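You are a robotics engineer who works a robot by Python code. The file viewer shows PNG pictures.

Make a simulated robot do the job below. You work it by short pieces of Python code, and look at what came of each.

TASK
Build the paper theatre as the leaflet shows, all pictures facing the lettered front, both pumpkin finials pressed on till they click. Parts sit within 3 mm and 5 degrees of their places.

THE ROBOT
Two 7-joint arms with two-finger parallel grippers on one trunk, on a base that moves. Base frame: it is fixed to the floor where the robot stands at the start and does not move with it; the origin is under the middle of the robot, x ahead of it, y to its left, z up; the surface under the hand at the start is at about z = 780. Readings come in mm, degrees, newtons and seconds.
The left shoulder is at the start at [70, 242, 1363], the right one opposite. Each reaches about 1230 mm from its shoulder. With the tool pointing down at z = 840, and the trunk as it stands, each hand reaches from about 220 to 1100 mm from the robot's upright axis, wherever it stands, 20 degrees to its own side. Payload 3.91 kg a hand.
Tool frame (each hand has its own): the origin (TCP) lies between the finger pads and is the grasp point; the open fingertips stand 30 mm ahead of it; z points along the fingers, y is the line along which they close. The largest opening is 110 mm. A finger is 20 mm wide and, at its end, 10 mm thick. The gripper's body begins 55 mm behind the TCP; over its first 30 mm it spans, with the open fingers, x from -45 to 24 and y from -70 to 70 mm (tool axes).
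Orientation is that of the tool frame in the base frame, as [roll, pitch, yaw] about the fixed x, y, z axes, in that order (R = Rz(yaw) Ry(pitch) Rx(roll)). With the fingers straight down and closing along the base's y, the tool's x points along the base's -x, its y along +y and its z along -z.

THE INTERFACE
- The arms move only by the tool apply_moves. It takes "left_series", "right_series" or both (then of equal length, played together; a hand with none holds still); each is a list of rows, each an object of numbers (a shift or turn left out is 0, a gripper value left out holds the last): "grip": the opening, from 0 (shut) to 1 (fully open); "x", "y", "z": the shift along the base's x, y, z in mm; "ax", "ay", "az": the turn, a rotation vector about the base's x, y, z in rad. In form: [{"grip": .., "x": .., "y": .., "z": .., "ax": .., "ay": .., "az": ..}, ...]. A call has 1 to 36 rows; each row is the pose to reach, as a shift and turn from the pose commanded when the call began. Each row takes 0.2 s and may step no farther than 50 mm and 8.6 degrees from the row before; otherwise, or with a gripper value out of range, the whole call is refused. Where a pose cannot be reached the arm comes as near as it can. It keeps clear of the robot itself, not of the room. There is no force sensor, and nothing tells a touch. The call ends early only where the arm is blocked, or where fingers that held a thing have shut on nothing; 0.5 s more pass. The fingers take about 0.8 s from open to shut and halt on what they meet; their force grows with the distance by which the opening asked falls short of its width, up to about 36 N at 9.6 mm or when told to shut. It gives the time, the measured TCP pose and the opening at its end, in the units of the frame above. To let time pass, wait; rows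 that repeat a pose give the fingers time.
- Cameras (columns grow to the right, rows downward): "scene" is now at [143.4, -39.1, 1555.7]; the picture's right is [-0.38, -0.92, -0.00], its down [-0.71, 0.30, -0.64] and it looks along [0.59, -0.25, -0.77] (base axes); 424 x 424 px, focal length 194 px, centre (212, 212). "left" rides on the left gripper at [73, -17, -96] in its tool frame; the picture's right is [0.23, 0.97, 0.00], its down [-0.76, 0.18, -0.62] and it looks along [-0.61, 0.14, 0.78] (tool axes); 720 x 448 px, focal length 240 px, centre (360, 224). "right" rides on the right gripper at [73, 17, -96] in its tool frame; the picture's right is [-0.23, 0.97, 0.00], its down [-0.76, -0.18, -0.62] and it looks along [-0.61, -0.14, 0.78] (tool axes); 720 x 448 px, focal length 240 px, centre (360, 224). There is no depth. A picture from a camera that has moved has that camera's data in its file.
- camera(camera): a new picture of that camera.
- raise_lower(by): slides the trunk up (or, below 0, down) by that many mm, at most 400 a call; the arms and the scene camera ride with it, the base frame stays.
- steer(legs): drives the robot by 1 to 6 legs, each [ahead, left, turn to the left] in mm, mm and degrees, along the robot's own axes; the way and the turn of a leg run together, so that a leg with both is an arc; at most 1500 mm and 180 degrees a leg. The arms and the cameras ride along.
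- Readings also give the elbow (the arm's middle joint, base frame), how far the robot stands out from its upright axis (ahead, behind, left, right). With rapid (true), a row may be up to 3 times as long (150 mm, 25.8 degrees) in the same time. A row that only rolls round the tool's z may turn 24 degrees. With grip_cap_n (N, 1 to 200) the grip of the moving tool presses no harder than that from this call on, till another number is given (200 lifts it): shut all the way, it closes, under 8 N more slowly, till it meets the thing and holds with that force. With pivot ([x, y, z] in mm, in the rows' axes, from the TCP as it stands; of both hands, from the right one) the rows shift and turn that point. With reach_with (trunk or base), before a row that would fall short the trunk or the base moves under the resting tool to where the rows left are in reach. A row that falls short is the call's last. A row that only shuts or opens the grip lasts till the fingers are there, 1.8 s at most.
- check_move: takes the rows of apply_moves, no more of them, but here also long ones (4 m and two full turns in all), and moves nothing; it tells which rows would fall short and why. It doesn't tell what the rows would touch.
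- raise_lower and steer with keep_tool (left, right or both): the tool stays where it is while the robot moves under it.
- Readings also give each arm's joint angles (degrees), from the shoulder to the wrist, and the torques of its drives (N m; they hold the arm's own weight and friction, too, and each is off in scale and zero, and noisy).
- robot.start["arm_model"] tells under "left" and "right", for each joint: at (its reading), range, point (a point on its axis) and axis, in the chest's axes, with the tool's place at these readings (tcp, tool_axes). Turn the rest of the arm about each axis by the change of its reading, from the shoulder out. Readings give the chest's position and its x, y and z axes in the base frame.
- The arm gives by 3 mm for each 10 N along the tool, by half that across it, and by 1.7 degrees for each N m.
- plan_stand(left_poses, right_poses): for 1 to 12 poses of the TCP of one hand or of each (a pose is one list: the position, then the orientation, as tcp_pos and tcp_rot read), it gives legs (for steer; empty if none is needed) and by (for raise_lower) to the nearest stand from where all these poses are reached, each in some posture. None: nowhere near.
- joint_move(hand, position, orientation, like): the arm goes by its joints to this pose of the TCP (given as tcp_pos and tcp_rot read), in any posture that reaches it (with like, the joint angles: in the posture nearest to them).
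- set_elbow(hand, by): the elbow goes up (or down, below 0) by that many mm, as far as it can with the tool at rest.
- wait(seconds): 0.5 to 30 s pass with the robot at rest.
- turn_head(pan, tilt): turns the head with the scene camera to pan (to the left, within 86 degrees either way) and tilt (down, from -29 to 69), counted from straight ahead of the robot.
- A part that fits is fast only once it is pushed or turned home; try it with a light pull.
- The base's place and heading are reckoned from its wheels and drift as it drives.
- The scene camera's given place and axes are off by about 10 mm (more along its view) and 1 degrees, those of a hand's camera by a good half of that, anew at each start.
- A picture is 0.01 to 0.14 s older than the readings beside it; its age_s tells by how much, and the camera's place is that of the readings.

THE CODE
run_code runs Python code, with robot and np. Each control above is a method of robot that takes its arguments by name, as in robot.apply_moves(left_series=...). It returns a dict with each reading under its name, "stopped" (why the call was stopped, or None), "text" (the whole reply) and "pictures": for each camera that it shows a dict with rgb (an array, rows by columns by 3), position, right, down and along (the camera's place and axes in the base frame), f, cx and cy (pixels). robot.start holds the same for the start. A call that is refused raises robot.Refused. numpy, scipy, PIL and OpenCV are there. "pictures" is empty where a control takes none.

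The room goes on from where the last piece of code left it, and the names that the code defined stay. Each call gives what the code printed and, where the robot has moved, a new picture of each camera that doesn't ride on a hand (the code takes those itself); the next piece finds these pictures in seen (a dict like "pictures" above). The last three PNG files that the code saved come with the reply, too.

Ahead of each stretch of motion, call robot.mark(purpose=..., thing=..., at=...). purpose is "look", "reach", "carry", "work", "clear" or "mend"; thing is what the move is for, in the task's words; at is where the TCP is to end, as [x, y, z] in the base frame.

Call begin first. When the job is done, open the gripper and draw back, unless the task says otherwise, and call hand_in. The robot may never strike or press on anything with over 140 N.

Request:
begin()

```text
The code runs in /workdir/runs/start0.
clock: 0.0
left_tcp_pos: [908.0, 69.4, 1098.9]
left_tcp_rot: [179.9, -0.1, 180.0]
left_grip_width: 110.1
left_joint angles: [57.4, 14.4, -41.4, 79.6, 46.9, -115.7, 40.6]
left_joint torques: [51.06, -0.66, 14.49, 2.6, 0.67, -0.14, -0.44]
left_elbow: [530.7, 351.4, 1103.9]
right_tcp_pos: [532.6, -515.4, 1157.4]
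right_tcp_rot: [179.9, -0.1, 180.0]
right_grip_width: 110.0
right_joint angles: [-1.2, 101.5, -6.8, 127.9, 94.0, -76.5, 37.0]
right_joint torques: [17.13, 26.44, 13.72, -2.88, 0.3, 0.15, -0.02]
right_elbow: [109.3, -772.2, 1465.0]
trunk travel left (down, up): [-808.0, 132.0]
robot x, y, heading: [-1.7, 2.6, 0.1]
stands out: [976.0, 270.0, 446.0, 871.0]
chest position: [11.9, -5.5, 1362.1]
chest axes: [[1.0, 0.0, -0.0084], [0.0, 1.0, 0.0037], [0.0084, -0.0037, 1.0]]
head pan, tilt: [-22.6, 49.8]
at 0 s; pictures: scene
```

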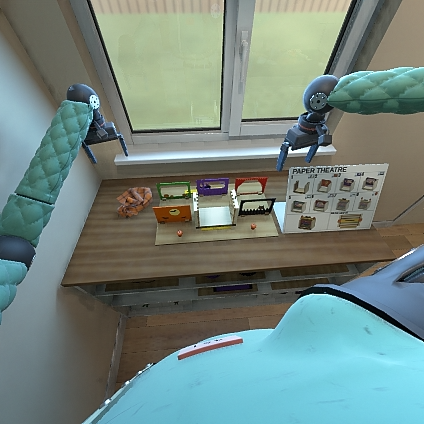

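```python
from PIL import Image
import cv2, json
def save(p,name,s=1,crop=None):
    im=p['rgb'] if isinstance(p,dict) else p
    if crop: im=im[crop[1]:crop[3],crop[0]:crop[2]]
    im=cv2.resize(im,None,fx=s,fy=s,interpolation=cv2.INTER_CUBIC)
    Image.fromarray(im).save(name)
print(robot.start.keys())
P={}
for c in ['scene','left','right']:
    r=robot.camera(camera=c)
    P[c]=r['pictures'][c]
    print(r['text'])
    print({k:v for k,v in P[c].items() if k!='rgb'})
save(P['scene'],'scene.png',5,(100,140,400,280))
save(P['left'],'left.png',2)
save(P['right'],'right.png',2)
print(robot.start['arm_model'])
```

```text
dict_keys(['stopped', 'text', 'clock', 'left_tcp_pos', 'left_tcp_rot', 'left_grip_width', 'left_joint angles', 'left_joint torques', 'left_elbow', 'right_tcp_pos', 'right_tcp_rot', 'right_grip_width', 'right_joint angles', 'right_joint torques', 'right_elbow', 'trunk travel left (down, up)', 'robot x, y, heading', 'stands out', 'chest position', 'chest axes', 'head pan, tilt', 'pictures', 'arm_model'])
taken
{'position': array([ 143.4,  -39.1, 1555.7]), 'right': array([-3.842e-01, -9.233e-01, -2.000e-04]), 'down': array([-0.7107,  0.2958, -0.6383]), 'along': array([ 0.5893, -0.2451, -0.7698]), 'f': 194.3, 'cx': 212.0, 'cy': 212.0, 'age_s': 0.124}
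taken
{'position': array([ 835.1,   51.8, 1197. ]), 'right': array([-2.268e-01,  9.740e-01,  7.000e-04]), 'down': array([0.7636, 0.1772, 0.6209]), 'along': array([ 0.6046,  0.1414, -0.7838]), 'f': 240.0, 'cx': 360.0, 'cy': 224.0, 'age_s': 0.113}
taken
{'position': array([ 458.8, -500.1, 1251.7]), 'right': array([0.2295, 0.9733, 0.0024]), 'down': array([ 0.7619, -0.1811,  0.6219]), 'along': array([ 0.6057, -0.1409, -0.7831]), 'f': 240.0, 'cx': 360.0, 'cy': 224.0, 'age_s': 0.13}
{'left': {'at': [57.4, 14.37, -41.44, 79.56, 46.87, -115.67, 40.61], 'range': [[-66.0, 170.0], [-23.0, 147.0], [-147.0, 147.0], [2.0, 144.0], [-164.0, 164.0], [-115.0, 115.0], [-172.0, 172.0]], 'point': [[58.5, 160.9, 0.7], [58.5, 247.5, 0.3], [191.6, 287.5, -83.4], [522.2, 357.0, -258.2], [656.8, 277.0, -209.3], [886.7, 78.8, -57.4], [887.6, 78.4, -112.4]], 'axis': [[0.0, -1.0, 0.0037], [0.5316, 0.0031, 0.847], [-0.8205, -0.2462, 0.5159], [-0.1943, -0.7287, -0.6568], [-0.6774, 0.5839, -0.4474], [-0.6506, -0.7594, -0.0059], [-0.0158, 0.0058, 0.9999]], 'slides': [False, False, False, False, False, False, False], 'tcp': [889.7, 77.7, -247.4], 'tool_axes': [[-0.9999, -0.0003, -0.0158], [-0.0002, 1.0, -0.0058], [0.0158, -0.0058, -0.9999]]}, 'right': {'at': [-1.16, 101.52, -6.76, 127.9, 94.03, -76.49, 36.98], 'range': [[-66.0, 170.0], [-23.0, 147.0], [-147.0, 147.0], [2.0, 144.0], [-164.0, 164.0], [-115.0, 115.0], [-172.0, 172.0]], 'point': [[58.5, -150.8, 1.8], [58.5, -237.5, 2.1], [58.9, -396.3, 35.1], [96.6, -767.9, 107.3], [244.0, -704.1, 74.4], [509.2, -506.3, -2.0], [510.0, -506.7, -57.0]], 'axis': [[0.0, -1.0, 0.0037], [-0.9999, 0.0001, 0.0118], [0.0023, -0.9791, 0.2033], [0.1293, 0.2019, 0.9708], [0.7811, 0.5825, -0.2251], [0.6003, -0.7996, 0.014], [0.0154, -0.0059, -0.9999]], 'slides': [False,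 False, False, False, False, False, False], 'tcp': [512.1, -507.5, -192.0], 'tool_axes': [[-0.9999, 0.0013, -0.0154], [0.0014, 1.0, -0.0059], [0.0154, -0.0059, -0.9999]]}}
at 0 s; pictures: scene.png, left.png, right.png
```

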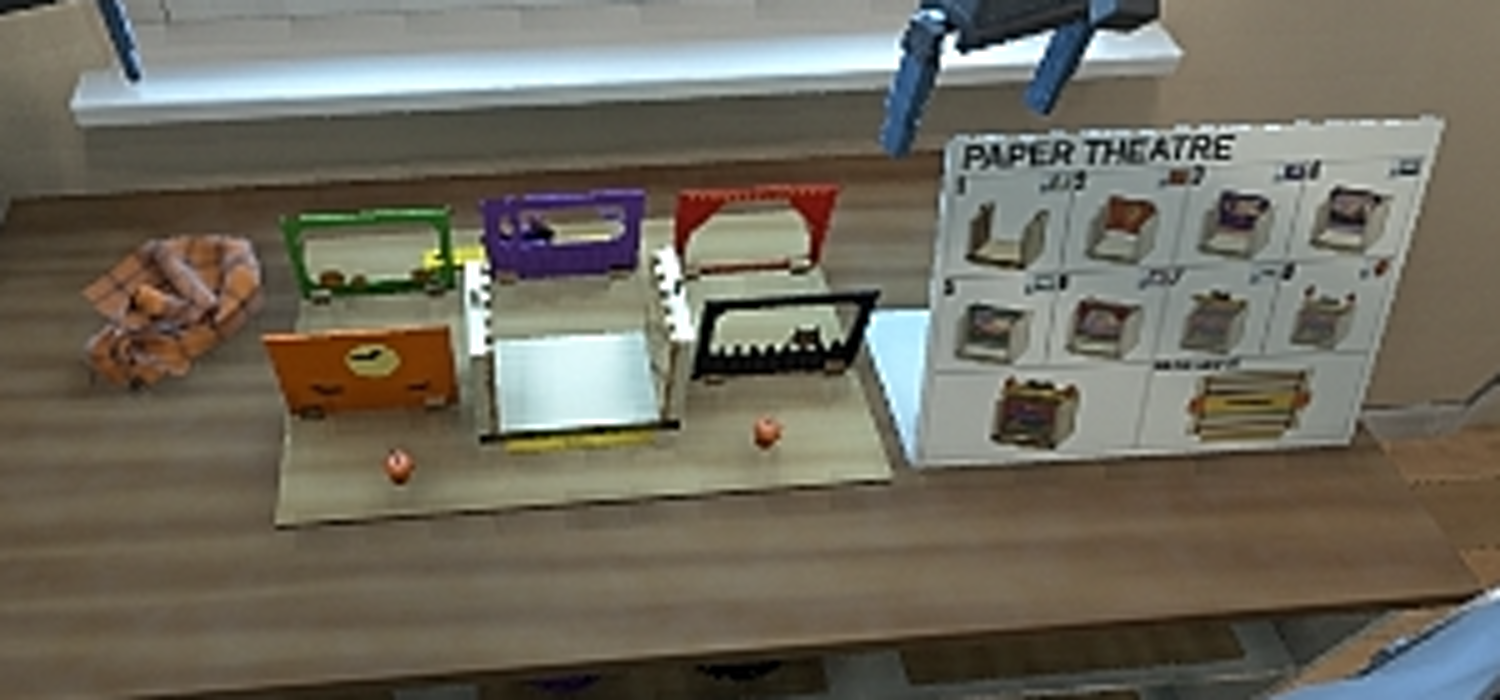

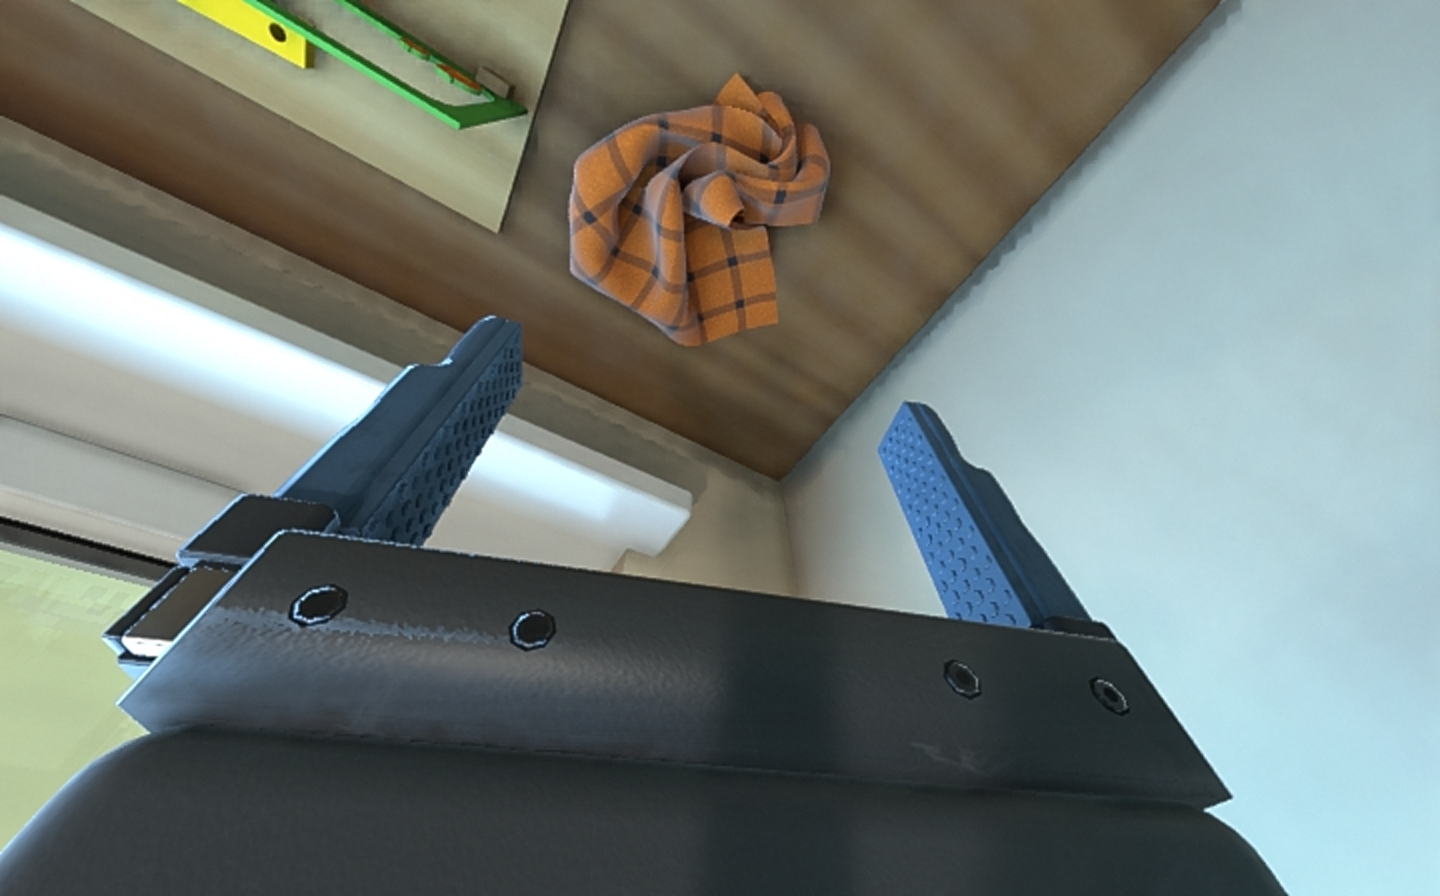

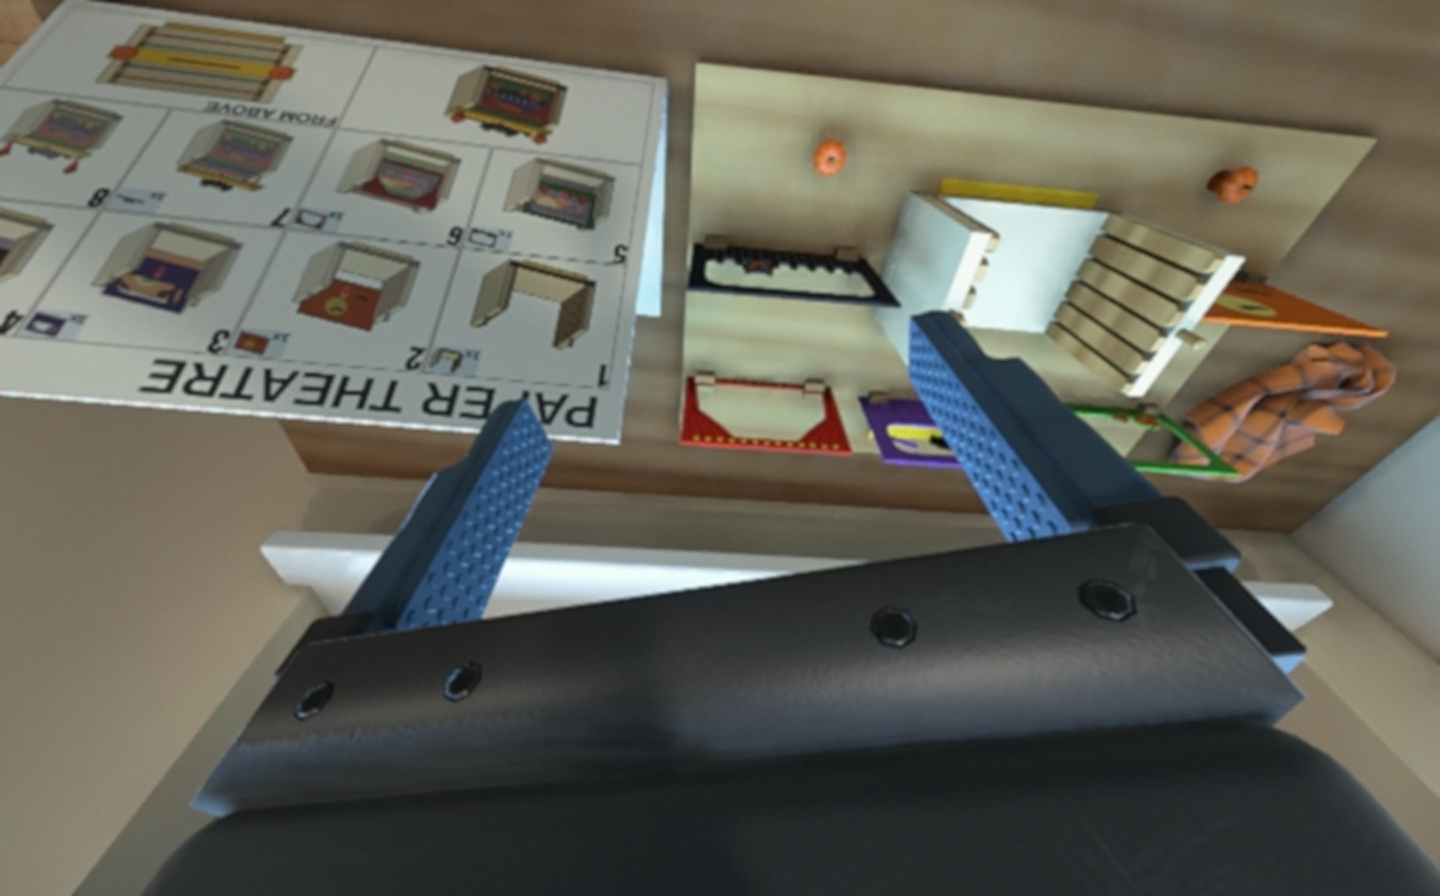

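```python
def rot(im): return np.ascontiguousarray(im[::-1,::-1])
im=P['right']['rgb']
save(rot(im[0:230,0:345]),'a.png',4.5)
save(rot(im[20:260,330:720]),'b.png',4)
save(P['scene'],'c.png',12,(280,158,395,240))
```

```text
at 0 s; pictures: a.png, b.png, c.png
```

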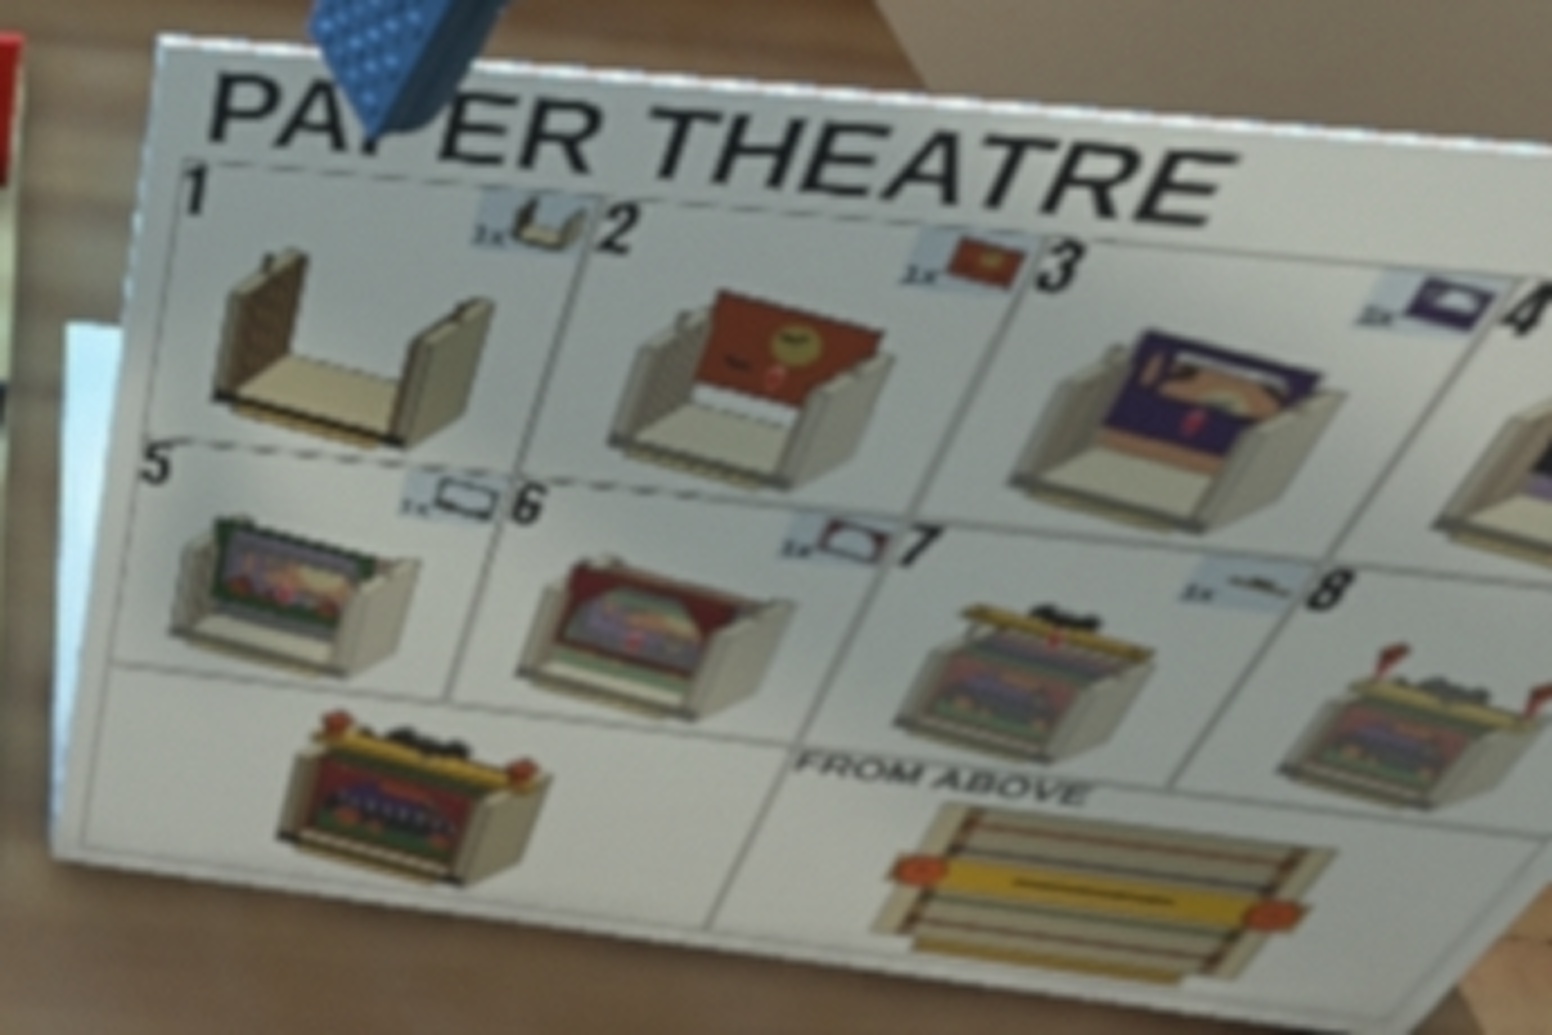

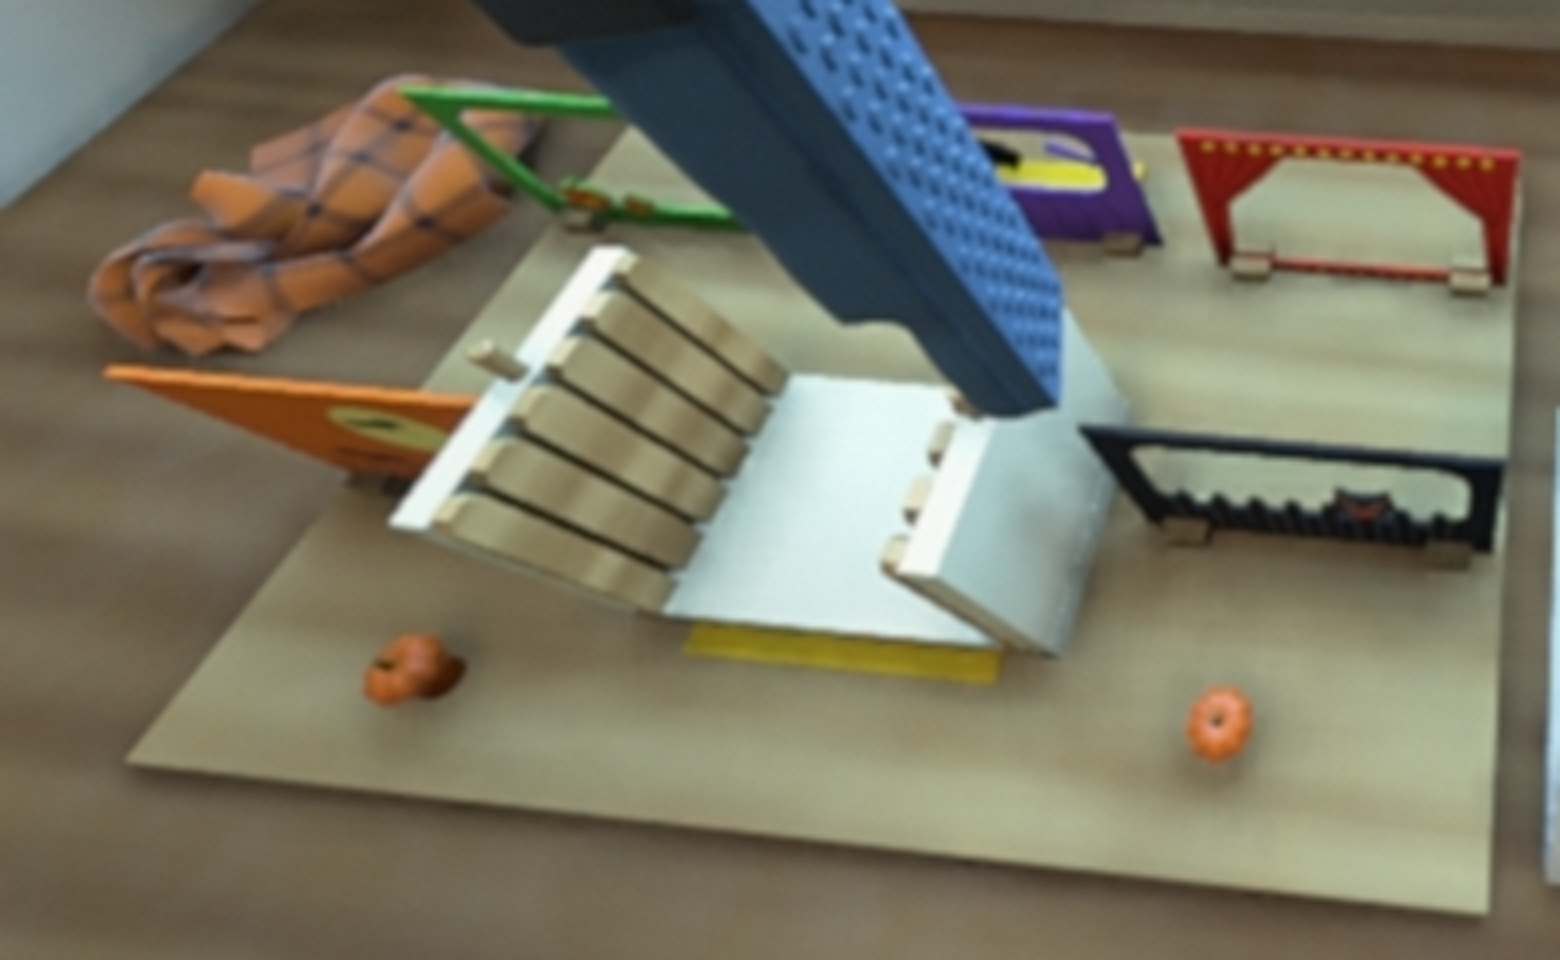

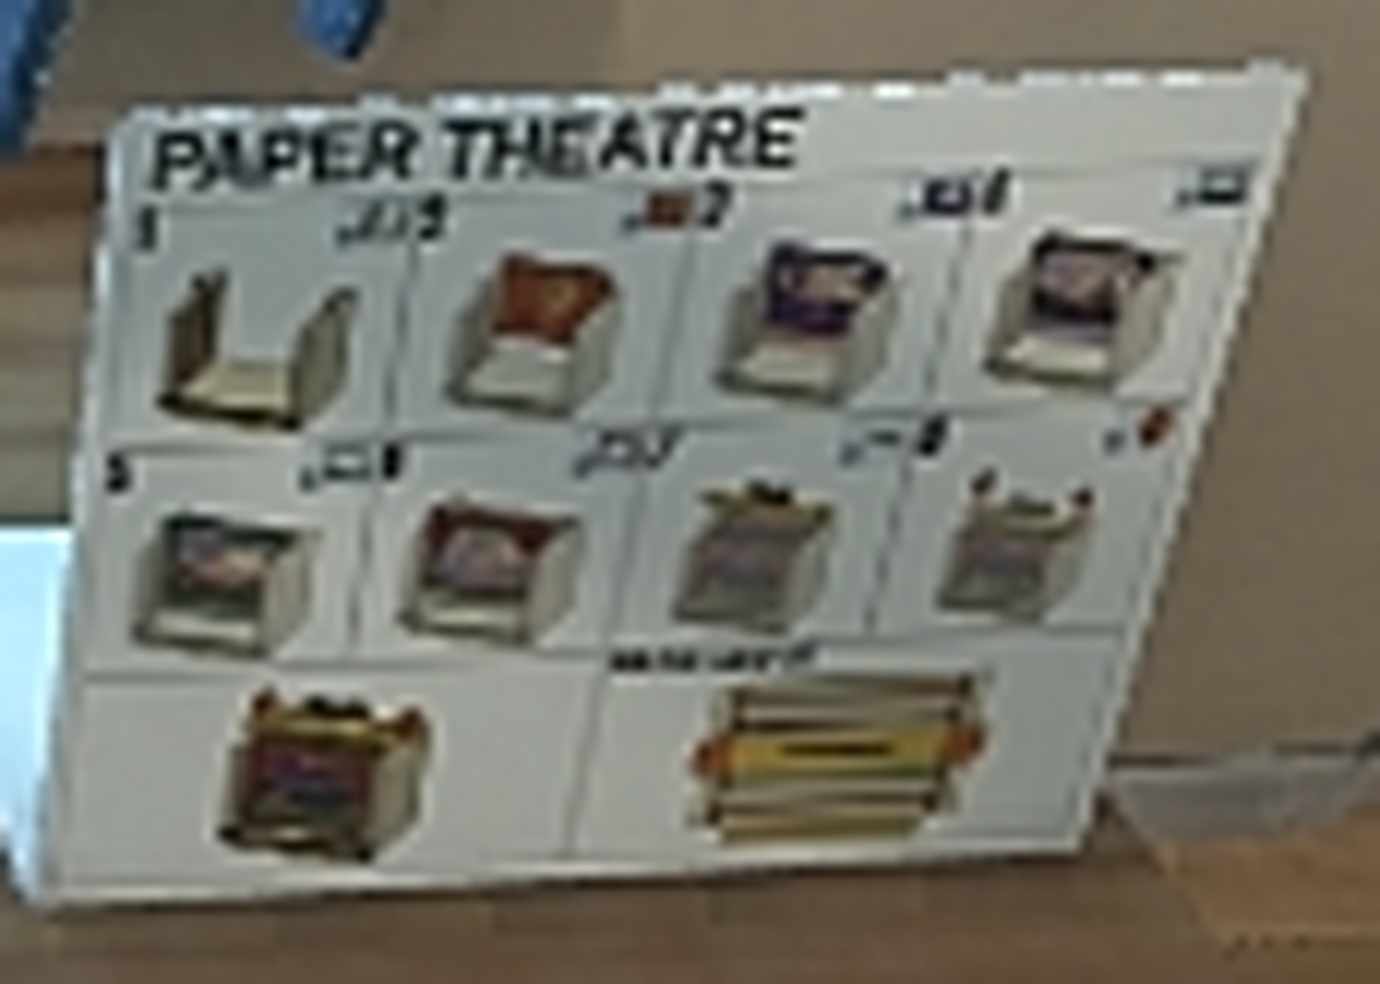

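```python
def ray(p,u,v):
    d=p['along']+p['right']*(u-p['cx'])/p['f']+p['down']*(v-p['cy'])/p['f']
    return np.array(p['position'],float),d/np.linalg.norm(d)
def onz(p,u,v,z):
    o,d=ray(p,u,v); return o+d*(z-o[2])/d[2]
def tri(obs):
    A=np.zeros((3,3));b=np.zeros(3);R=[]
    for p,u,v in obs:
        o,d=ray(p,u,v);M=np.eye(3)-np.outer(d,d);A+=M;b+=M@o;R.append((o,M))
    x=np.linalg.solve(A,b)
    return x,[round(float(np.linalg.norm(M@(x-o))),1) for o,M in R]
def proj(p,X):
    d=np.array(X,float)-p['position']
    return np.array([p['cx']+p['f']*(d@p['right'])/(d@p['along']),p['cy']+p['f']*(d@p['down'])/(d@p['along'])]).T
np.set_printoptions(precision=1,suppress=True,linewidth=150)
S=lambda x,y:(P['scene'],100+x/5,140+y/5)
B=lambda x,y:(P['right'],720-x/4,260-y/4)
L=lambda x,y:(P['left'],x/2,y/2)
pts={'boardFL':[S(276,524),B(128,762)],'boardFR':[S(893,479),B(1487,912)],
'pumpL':[S(399,464),B(400,668)],'pumpR':[S(767,430),B(1220,722)],
'orangeTL':[S(263,337),B(106,370)],'blackTL':[S(709,299),B(1082,428)],'blackTR':[S(879,291),B(1506,463)],
'redTL':[S(676,192),B(1177,131)],'redTR':[S(840,186),B(1522,152)],'purpleTR':[S(646,191),B(1113,115)],
'greenTL':[S(279,215),B(400,90),L(459,129)],'wallLFtop':[S(466,357),B(390,524)],'wallRFtop':[S(694,340),B(937,575)],'wallLBtop':[S(464,263),B(592,248)]}
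for k,o in pts.items(): print(k,*tri(o))
print(onz(*L(499,232),783),onz(*L(568,0),783))
print(onz(*L(278,33),790))
save(P['scene'],'c.png',11,(148,170,288,250))
save(rot(P['left']['rgb'][0:130,0:320]),'a.png',5)
```

```text
boardFL [639.   23.1 787.7] [11.6, 11.6]
boardFR [ 461.9 -508.8  808. ] [10.5, 10.5]
pumpL [642.  -95.  812.4] [11.0, 11.0]
pumpR [ 543.6 -422.7  819.8] [11.6, 11.6]
orangeTL [755.1 -14.2 901.4] [11.3, 11.3]
blackTL [ 636.2 -397.5  911.1] [12.5, 12.5]
blackTR [ 583.6 -544.4  917.6] [12.2, 12.2]
redTL [ 787.8 -440.4  898. ] [14.3, 14.3]
redTR [ 728.1 -596.3  905.6] [12.4, 12.4]
purpleTR [ 801.  -411.7  900.3] [12.5, 12.5]
greenTL [891.7 -66.7 909.6] [17.0, 14.4, 4.7]
wallLFtop [ 650.5 -169.6  919.4] [10.9, 10.9]
wallRFtop [ 588.5 -355.6  925.6] [11.8, 11.8]
wallLBtop [ 757.4 -203.4  919.4] [10.9, 10.9]
[977.3 -98.8 783. ] [824.1 -49.1 783. ]
[ 882.3 -228.1  790. ]
at 0 s; pictures: c.png, a.png
```

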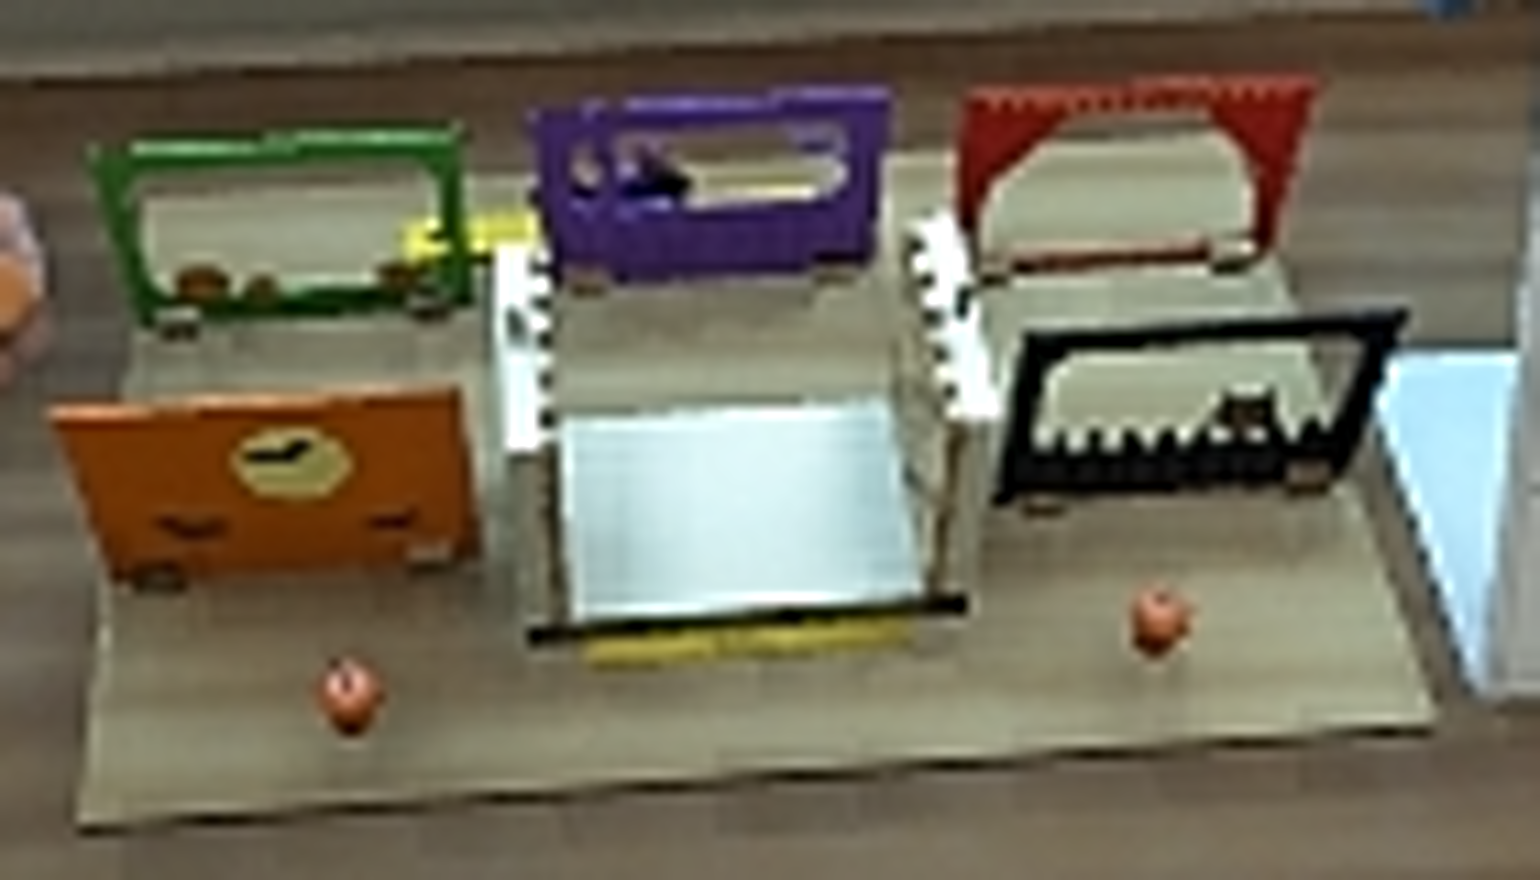

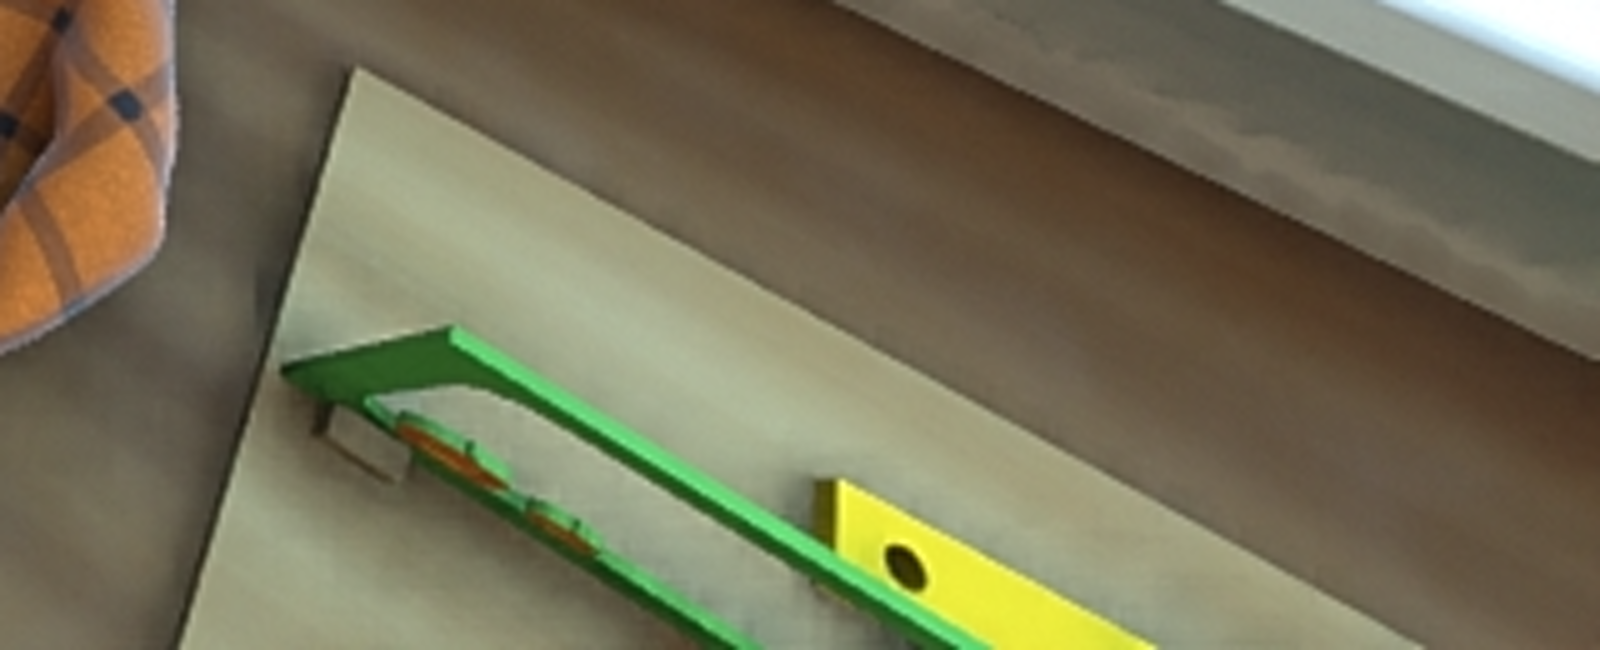

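```python
from scipy.spatial.transform import Rotation as Ro, Slerp
from scipy.optimize import least_squares
import pickle
def Rrpy(r): return Ro.from_euler('xyz',r,degrees=True)
def Rdown(yaw): return Rrpy([180,0,yaw])
CMD={h:[np.array(robot.start[h+'_tcp_pos'],float),Rrpy(robot.start[h+'_tcp_rot'])] for h in ['left','right']}
LAST=robot.start
V=[]
def snap(h,tag=''):
    p=dict(robot.camera(camera=h)['pictures'][h])
    p['hand']=h;p['tag']=tag
    if h!='scene':
        p['tcp']=np.array(LAST[h+'_tcp_pos'],float);p['rot']=np.array(LAST[h+'_tcp_rot'],float);p['w']=LAST[h+'_grip_width']
        p['cmd']=(CMD[h][0].copy(),CMD[h][1].as_matrix())
        Rm=Rrpy(p['rot']).as_matrix()
        print('view',len(V),h,tag,'cam in tool',Rm.T@(p['position']-p['tcp']),np.round(Rm.T@p['along']*1000))
    V.append(p);return len(V)-1
for h in ['scene','left','right']: snap(h,'start')
def rows_for(h,poses,grips=None):
    p0,R0=CMD[h];rows=[]
    for i,(p,R) in enumerate(poses):
        d=np.array(p)-p0;a=(R*R0.inv()).as_rotvec()
        r=dict(x=float(d[0]),y=float(d[1]),z=float(d[2]),ax=float(a[0]),ay=float(a[1]),az=float(a[2]))
        if grips is not None and grips[i] is not None: r['grip']=float(grips[i])
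        rows.append(r)
    return rows
def path(h,way,R1=None,step=40,astep=7.5,rad=30,nmin=2):
    p0,R0=CMD[h]
    if R1 is None:R1=R0
    W=[p0]+[np.array(w,float) for w in way]
    pts=[W[0]]
    for i in range(1,len(W)-1):
        a,b,c=W[i-1],W[i],W[i+1];la=np.linalg.norm(b-a);lc=np.linalg.norm(c-b)
        s=b+(a-b)/la*min(rad,la/2);e=b+(c-b)/lc*min(rad,lc/2)
        for t in np.linspace(0,1,12):pts.append((1-t)**2*s+2*t*(1-t)*b+t*t*e)
    pts.append(W[-1]);pts=np.array(pts)
    s=np.r_[0,np.cumsum(np.linalg.norm(np.diff(pts,axis=0),axis=1))]
    rv=(R1*R0.inv()).as_rotvec();ang=np.degrees(np.linalg.norm(rv))
    n=max(nmin,int(np.ceil(max(s[-1]/step,ang/astep)))+1)
    w=np.ones(n)
    if n>2:w[0]=.55;w[-1]=.45
    f=np.cumsum(w)/w.sum()
    return [(np.array([np.interp(x*s[-1],s,pts[:,k]) for k in range(3)]),Ro.from_rotvec(rv*x)*R0) for x in f],f
GR={'left':1.0,'right':1.0}
def report(r,hs):
    for h in hs:
        e=(Rrpy(r[h+'_tcp_rot'])*CMD[h][1].inv()).as_rotvec(degrees=True)
        print(h,'t',r['clock'],'pos',r[h+'_tcp_pos'],'rot',r[h+'_tcp_rot'],'w',r[h+'_grip_width'],'err',np.array(r[h+'_tcp_pos'])-CMD[h][0],np.round(e,2).tolist(),'stopped',r['stopped'])
        print('   q',r[h+'_joint angles'],'tau',r[h+'_joint torques'])
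def play(plans,**kw):
    global LAST
    n=max(len(v[0]) for v in plans.values());args={}
    for h,(poses,grips) in plans.items():
        poses=poses+[poses[-1]]*(n-len(poses))
        if grips is not None: grips=list(grips)+[grips[-1]]*(n-len(grips))
        args[h+'_series']=rows_for(h,poses,grips)
    r=robot.apply_moves(**args,**kw);LAST=r
    for h,(poses,grips) in plans.items():
        CMD[h]=[np.array(poses[-1][0]),poses[-1][1]]
        if grips is not None and grips[-1] is not None: GR[h]=grips[-1]
    report(r,plans.keys())
    if r['stopped']:print(r['text'])
    return r
def plan(h,way,R1=None,w=None,g0=0,g1=1,**k):
    poses,f=path(h,way,R1,**k)
    grips=None if w is None else [GR[h]+(w/110-GR[h])*float(np.clip((x-g0)/(g1-g0),0,1)) for x in f]
    return poses,grips
def go(h,way,R1=None,w=None,**k): return play({h:plan(h,way,R1,w,**k)})
def check(h,poses):
    r=robot.check_move(**{h+'_series':rows_for(h,poses)});print(r['text'])
TH=-18.4
RL=Rdown(90+TH);RR=Rdown(-90+TH)
check('left',[([728,-92,1000],RL),([728,-92,910],RL),([728,-92,1060],RL),([720,-295,1060],RL),([720,-295,915],RL),([830,-335,910],RL),([830,-335,1060],RL),([860,-330,830],RL),([642,-95,820],RL)])
check('right',[([610,-470,1000],RR),([610,-470,910],RR),([680,-280,1060],RR),([680,-280,915],RR),([760,-520,910],RR),([543,-422,820],RR)])
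save(P['scene'],'c.png',8,(260,60,424,180))
save(P['scene'],'a.png',8,(30,70,160,180))
```

```text
view 1 left start cam in tool [ 73.1 -17.4 -98. ] [-606.  140.  783.]
view 2 right start cam in tool [ 74.   15.5 -94.1] [-607. -142.  782.]
every row is in reach
every row is in reach
at 0 s; pictures: scene, c.png, a.png
```

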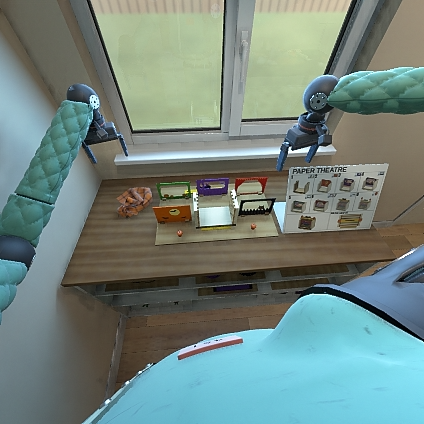

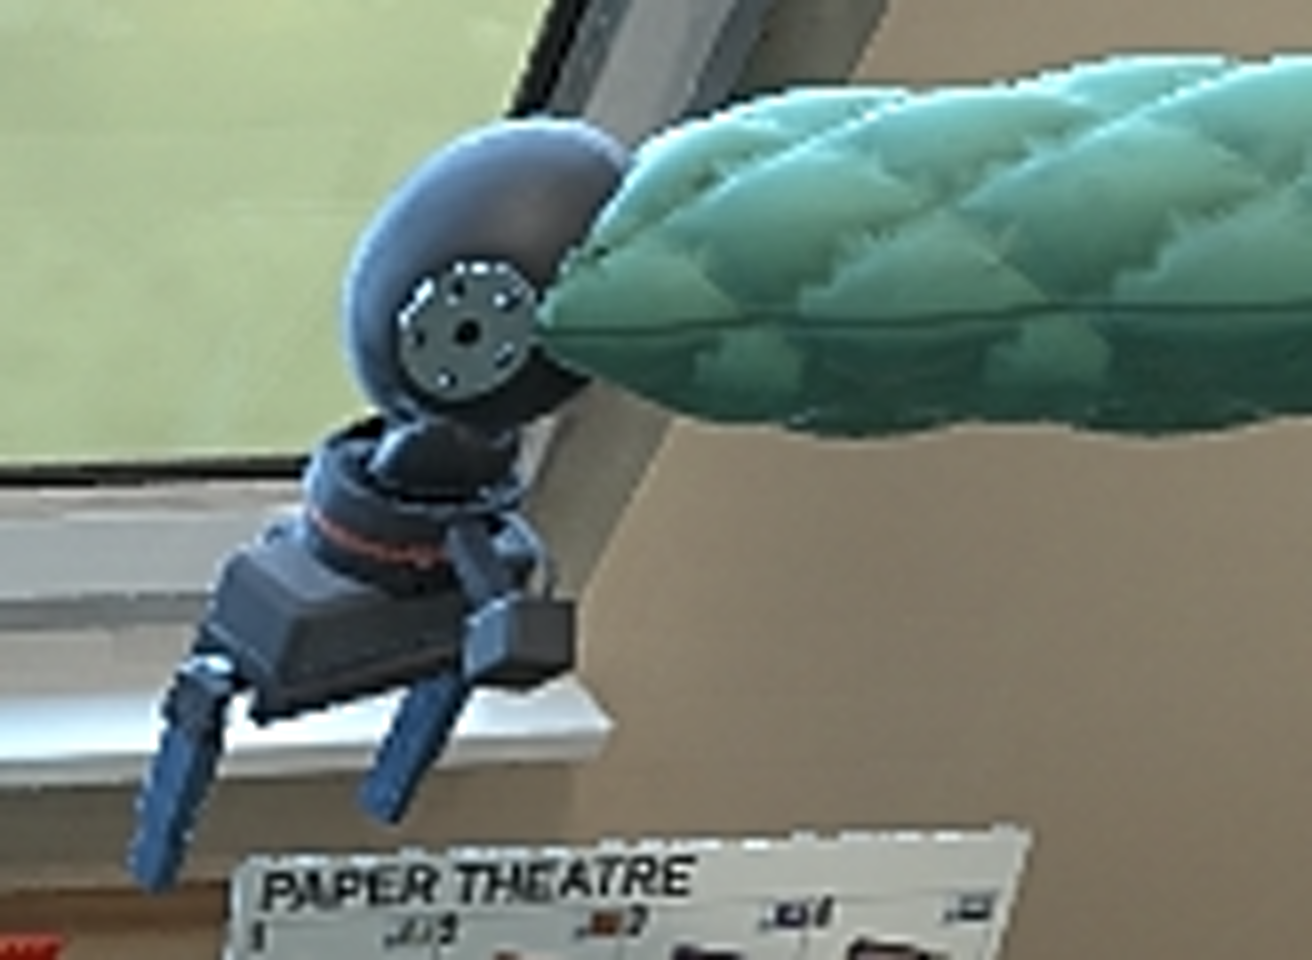

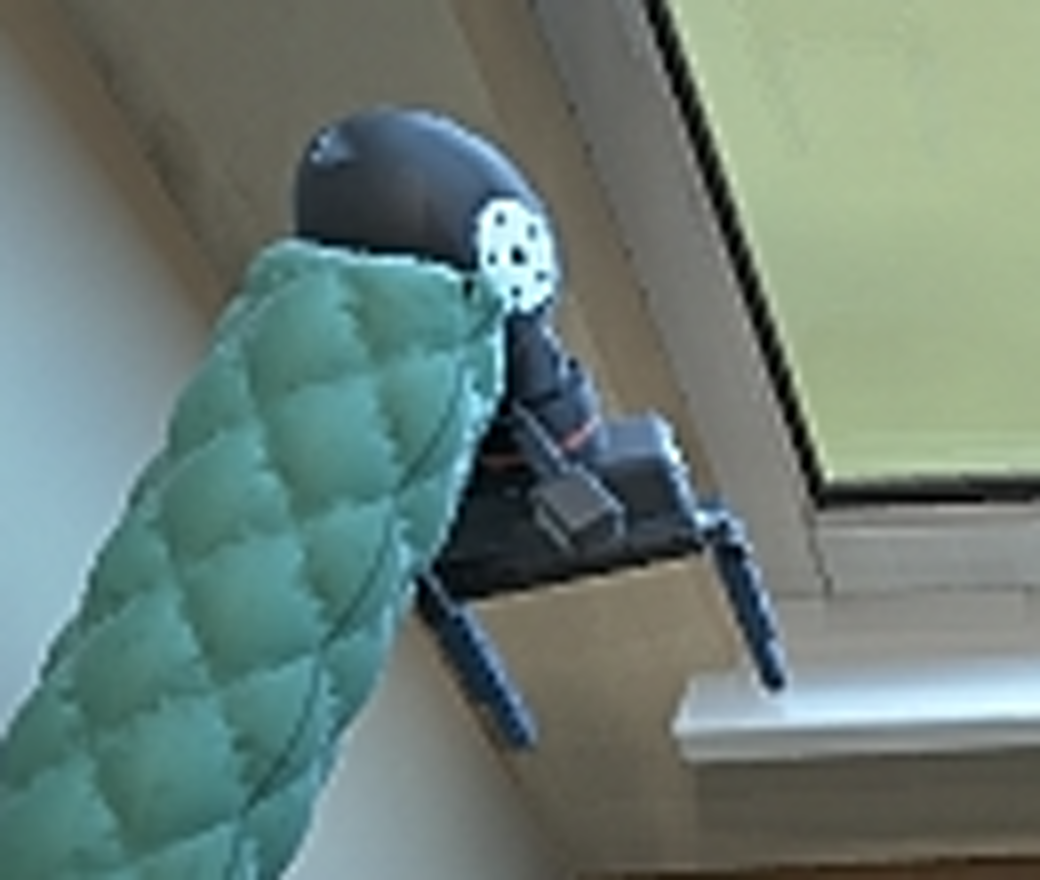

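```python
robot.mark(purpose='reach',thing='orange backdrop card',at=[728,-92,905])
go('left',[[835,5,1070]],Rdown(180-52),w=80); a=snap('left','in1')
go('left',[[775,-50,1035]],Rdown(180-90),w=55); b=snap('left','in2')
go('left',[[730,-90,985]],RL,w=34); c=snap('left','in3')
for i,n in zip([a,b,c],'abc'): save(rot(V[i]['rgb']),n+'.png',2)
```

```text
left t 0.9 pos [903.8, 63.3, 1096.7] rot [179.7, 0.0, 177.2] w 99.1 err [68.8 58.3 26.7] [0.27, -0.14, 49.2] stopped stopped in row 3 (left hand): the arm was blocked; the commanded pose is now the measured one
   q [58.2, 15.5, -44.3, 80.2, 49.4, -114.4, 39.8] tau [49.75, -0.68, 15.45, 1.08, 0.53, -0.35, -0.62]
clock: 0.9
left_tcp_pos: [903.8, 63.3, 1096.7]
left_tcp_rot: [179.7, 0.0, 177.2]
left_grip_width: 99.1
left_joint angles: [58.2, 15.5, -44.3, 80.2, 49.4, -114.4, 39.8]
left_joint torques: [49.75, -0.68, 15.45, 1.08, 0.53, -0.35, -0.62]
left_elbow: [533.6, 361.0, 1107.6]
right_tcp_pos: [532.2, -515.2, 1157.3]
right_tcp_rot: [179.9, -0.2, 180.0]
right_grip_width: 110.0
right_joint angles: [-1.7, 101.8, -6.5, 127.9, 94.2, -76.2, 37.0]
right_joint torques: [17.64, 25.19, 13.41, -3.02, 0.18, 0.08, -0.06]
right_elbow: [107.2, -774.4, 1466.5]
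left joints allow a turn about the tool's z of: [220.0, -130.0]
trunk travel left (down, up): [-808.0, 132.0]
robot x, y, heading: [-1.7, 2.6, 0.1]
stands out: [970.0, 270.0, 455.0, 871.0]
chest position: [11.6, -5.7, 1362.0]
chest axes: [[1.0, 0.0002, -0.0081], [-0.0002, 1.0, 0.0041], [0.0081, -0.0041, 1.0]]
head pan, tilt: [-22.6, 49.8]
stopped in row 3 (left hand): the arm was blocked; the commanded pose is now the measured one
view 3 left in1 cam in tool [ 73.9 -17.5 -97.2] [-606.  143.  782.]
left t 1.7 pos [898.1, 57.2, 1094.5] rot [-179.7, -0.4, 175.4] w 74.1 err [123.1 107.2  59.5] [0.1, 0.54, 85.4] stopped stopped in row 2 (left hand): the arm was blocked; the commanded pose is now the measured one
   q [58.3, 15.8, -45.1, 80.5, 50.9, -113.6, 39.1] tau [47.99, 6.31, 16.15, 1.83, 0.55, -0.02, -0.57]
clock: 1.7
left_tcp_pos: [898.1, 57.2, 1094.5]
left_tcp_rot: [-179.7, -0.4, 175.4]
left_grip_width: 74.1
left_joint angles: [58.3, 15.8, -45.1, 80.5, 50.9, -113.6, 39.1]
left_joint torques: [47.99, 6.31, 16.15, 1.83, 0.55, -0.02, -0.57]
left_elbow: [532.0, 366.9, 1107.6]
right_tcp_pos: [531.7, -517.4, 1157.3]
right_tcp_rot: [179.9, -0.2, 180.0]
right_grip_width: 110.0
right_joint angles: [-2.2, 101.8, -5.8, 128.0, 94.1, -76.3, 37.3]
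right_joint torques: [18.24, 25.28, 11.23, -2.99, -0.02, 0.36, -0.19]
right_elbow: [110.0, -771.9, 1468.5]
left joints allow a turn about the tool's z of: [220.0, -130.0]
trunk travel left (down, up): [-808.0, 132.0]
robot x, y, heading: [-1.6, 2.6, 0.1]
stands out: [966.0, 270.0, 456.0, 874.0]
chest position: [10.6, -8.5, 1363.1]
chest axes: [[1.0, -0.0001, -0.0076], [0.0001, 1.0, 0.0058], [0.0076, -0.0058, 1.0]]
head pan, tilt: [-22.6, 49.8]
stopped in row 2 (left hand): the arm was blocked; the commanded pose is now the measured one
view 4 left in2 cam in tool [ 74.  -18.3 -94.1] [-608.  141.  782.]
left t 3.4 pos [894.0, 51.9, 1089.0] rot [-179.7, -0.6, 174.4] w 43.7 err [164.  141.9 104. ] [0.39, 0.66, 102.8] stopped stopped in row 2 (left hand): the arm was blocked; the commanded pose is now the measured one
   q [56.6, 14.0, -42.8, 80.9, 47.9, -115.4, 37.3] tau [49.97, -0.79, 14.05, 0.89, 0.55, -0.23, -0.45]
clock: 3.4
left_tcp_pos: [894.0, 51.9, 1089.0]
left_tcp_rot: [-179.7, -0.6, 174.4]
left_grip_width: 43.7
left_joint angles: [56.6, 14.0, -42.8, 80.9, 47.9, -115.4, 37.3]
left_joint torques: [49.97, -0.79, 14.05, 0.89, 0.55, -0.23, -0.45]
left_elbow: [530.0, 350.3, 1097.2]
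right_tcp_pos: [532.7, -515.2, 1155.2]
right_tcp_rot: [179.8, -0.2, 180.0]
right_grip_width: 110.0
right_joint angles: [-1.4, 101.7, -6.8, 127.9, 94.1, -76.2, 37.0]
right_joint torques: [18.38, 26.04, 13.09, -2.02, 0.21, 0.06, -0.03]
right_elbow: [112.5, -772.1, 1466.8]
left joints allow a turn about the tool's z of: [220.0, -130.0]
trunk travel left (down, up): [-809.0, 131.0]
robot x, y, heading: [-1.6, 2.8, 0.1]
stands out: [963.0, 270.0, 442.0, 871.0]
chest position: [12.0, -5.2, 1363.3]
chest axes: [[1.0, 0.0002, -0.0086], [-0.0001, 1.0, 0.0039], [0.0086, -0.0039, 1.0]]
head pan, tilt: [-22.6, 49.8]
stopped in row 2 (left hand): the arm was blocked; the commanded pose is now the measured one
view 5 left in3 cam in tool [ 73.  -17.9 -95.3] [-606.  143.  782.]
at 3 s; pictures: scene, a.png, b.png, c.png
```

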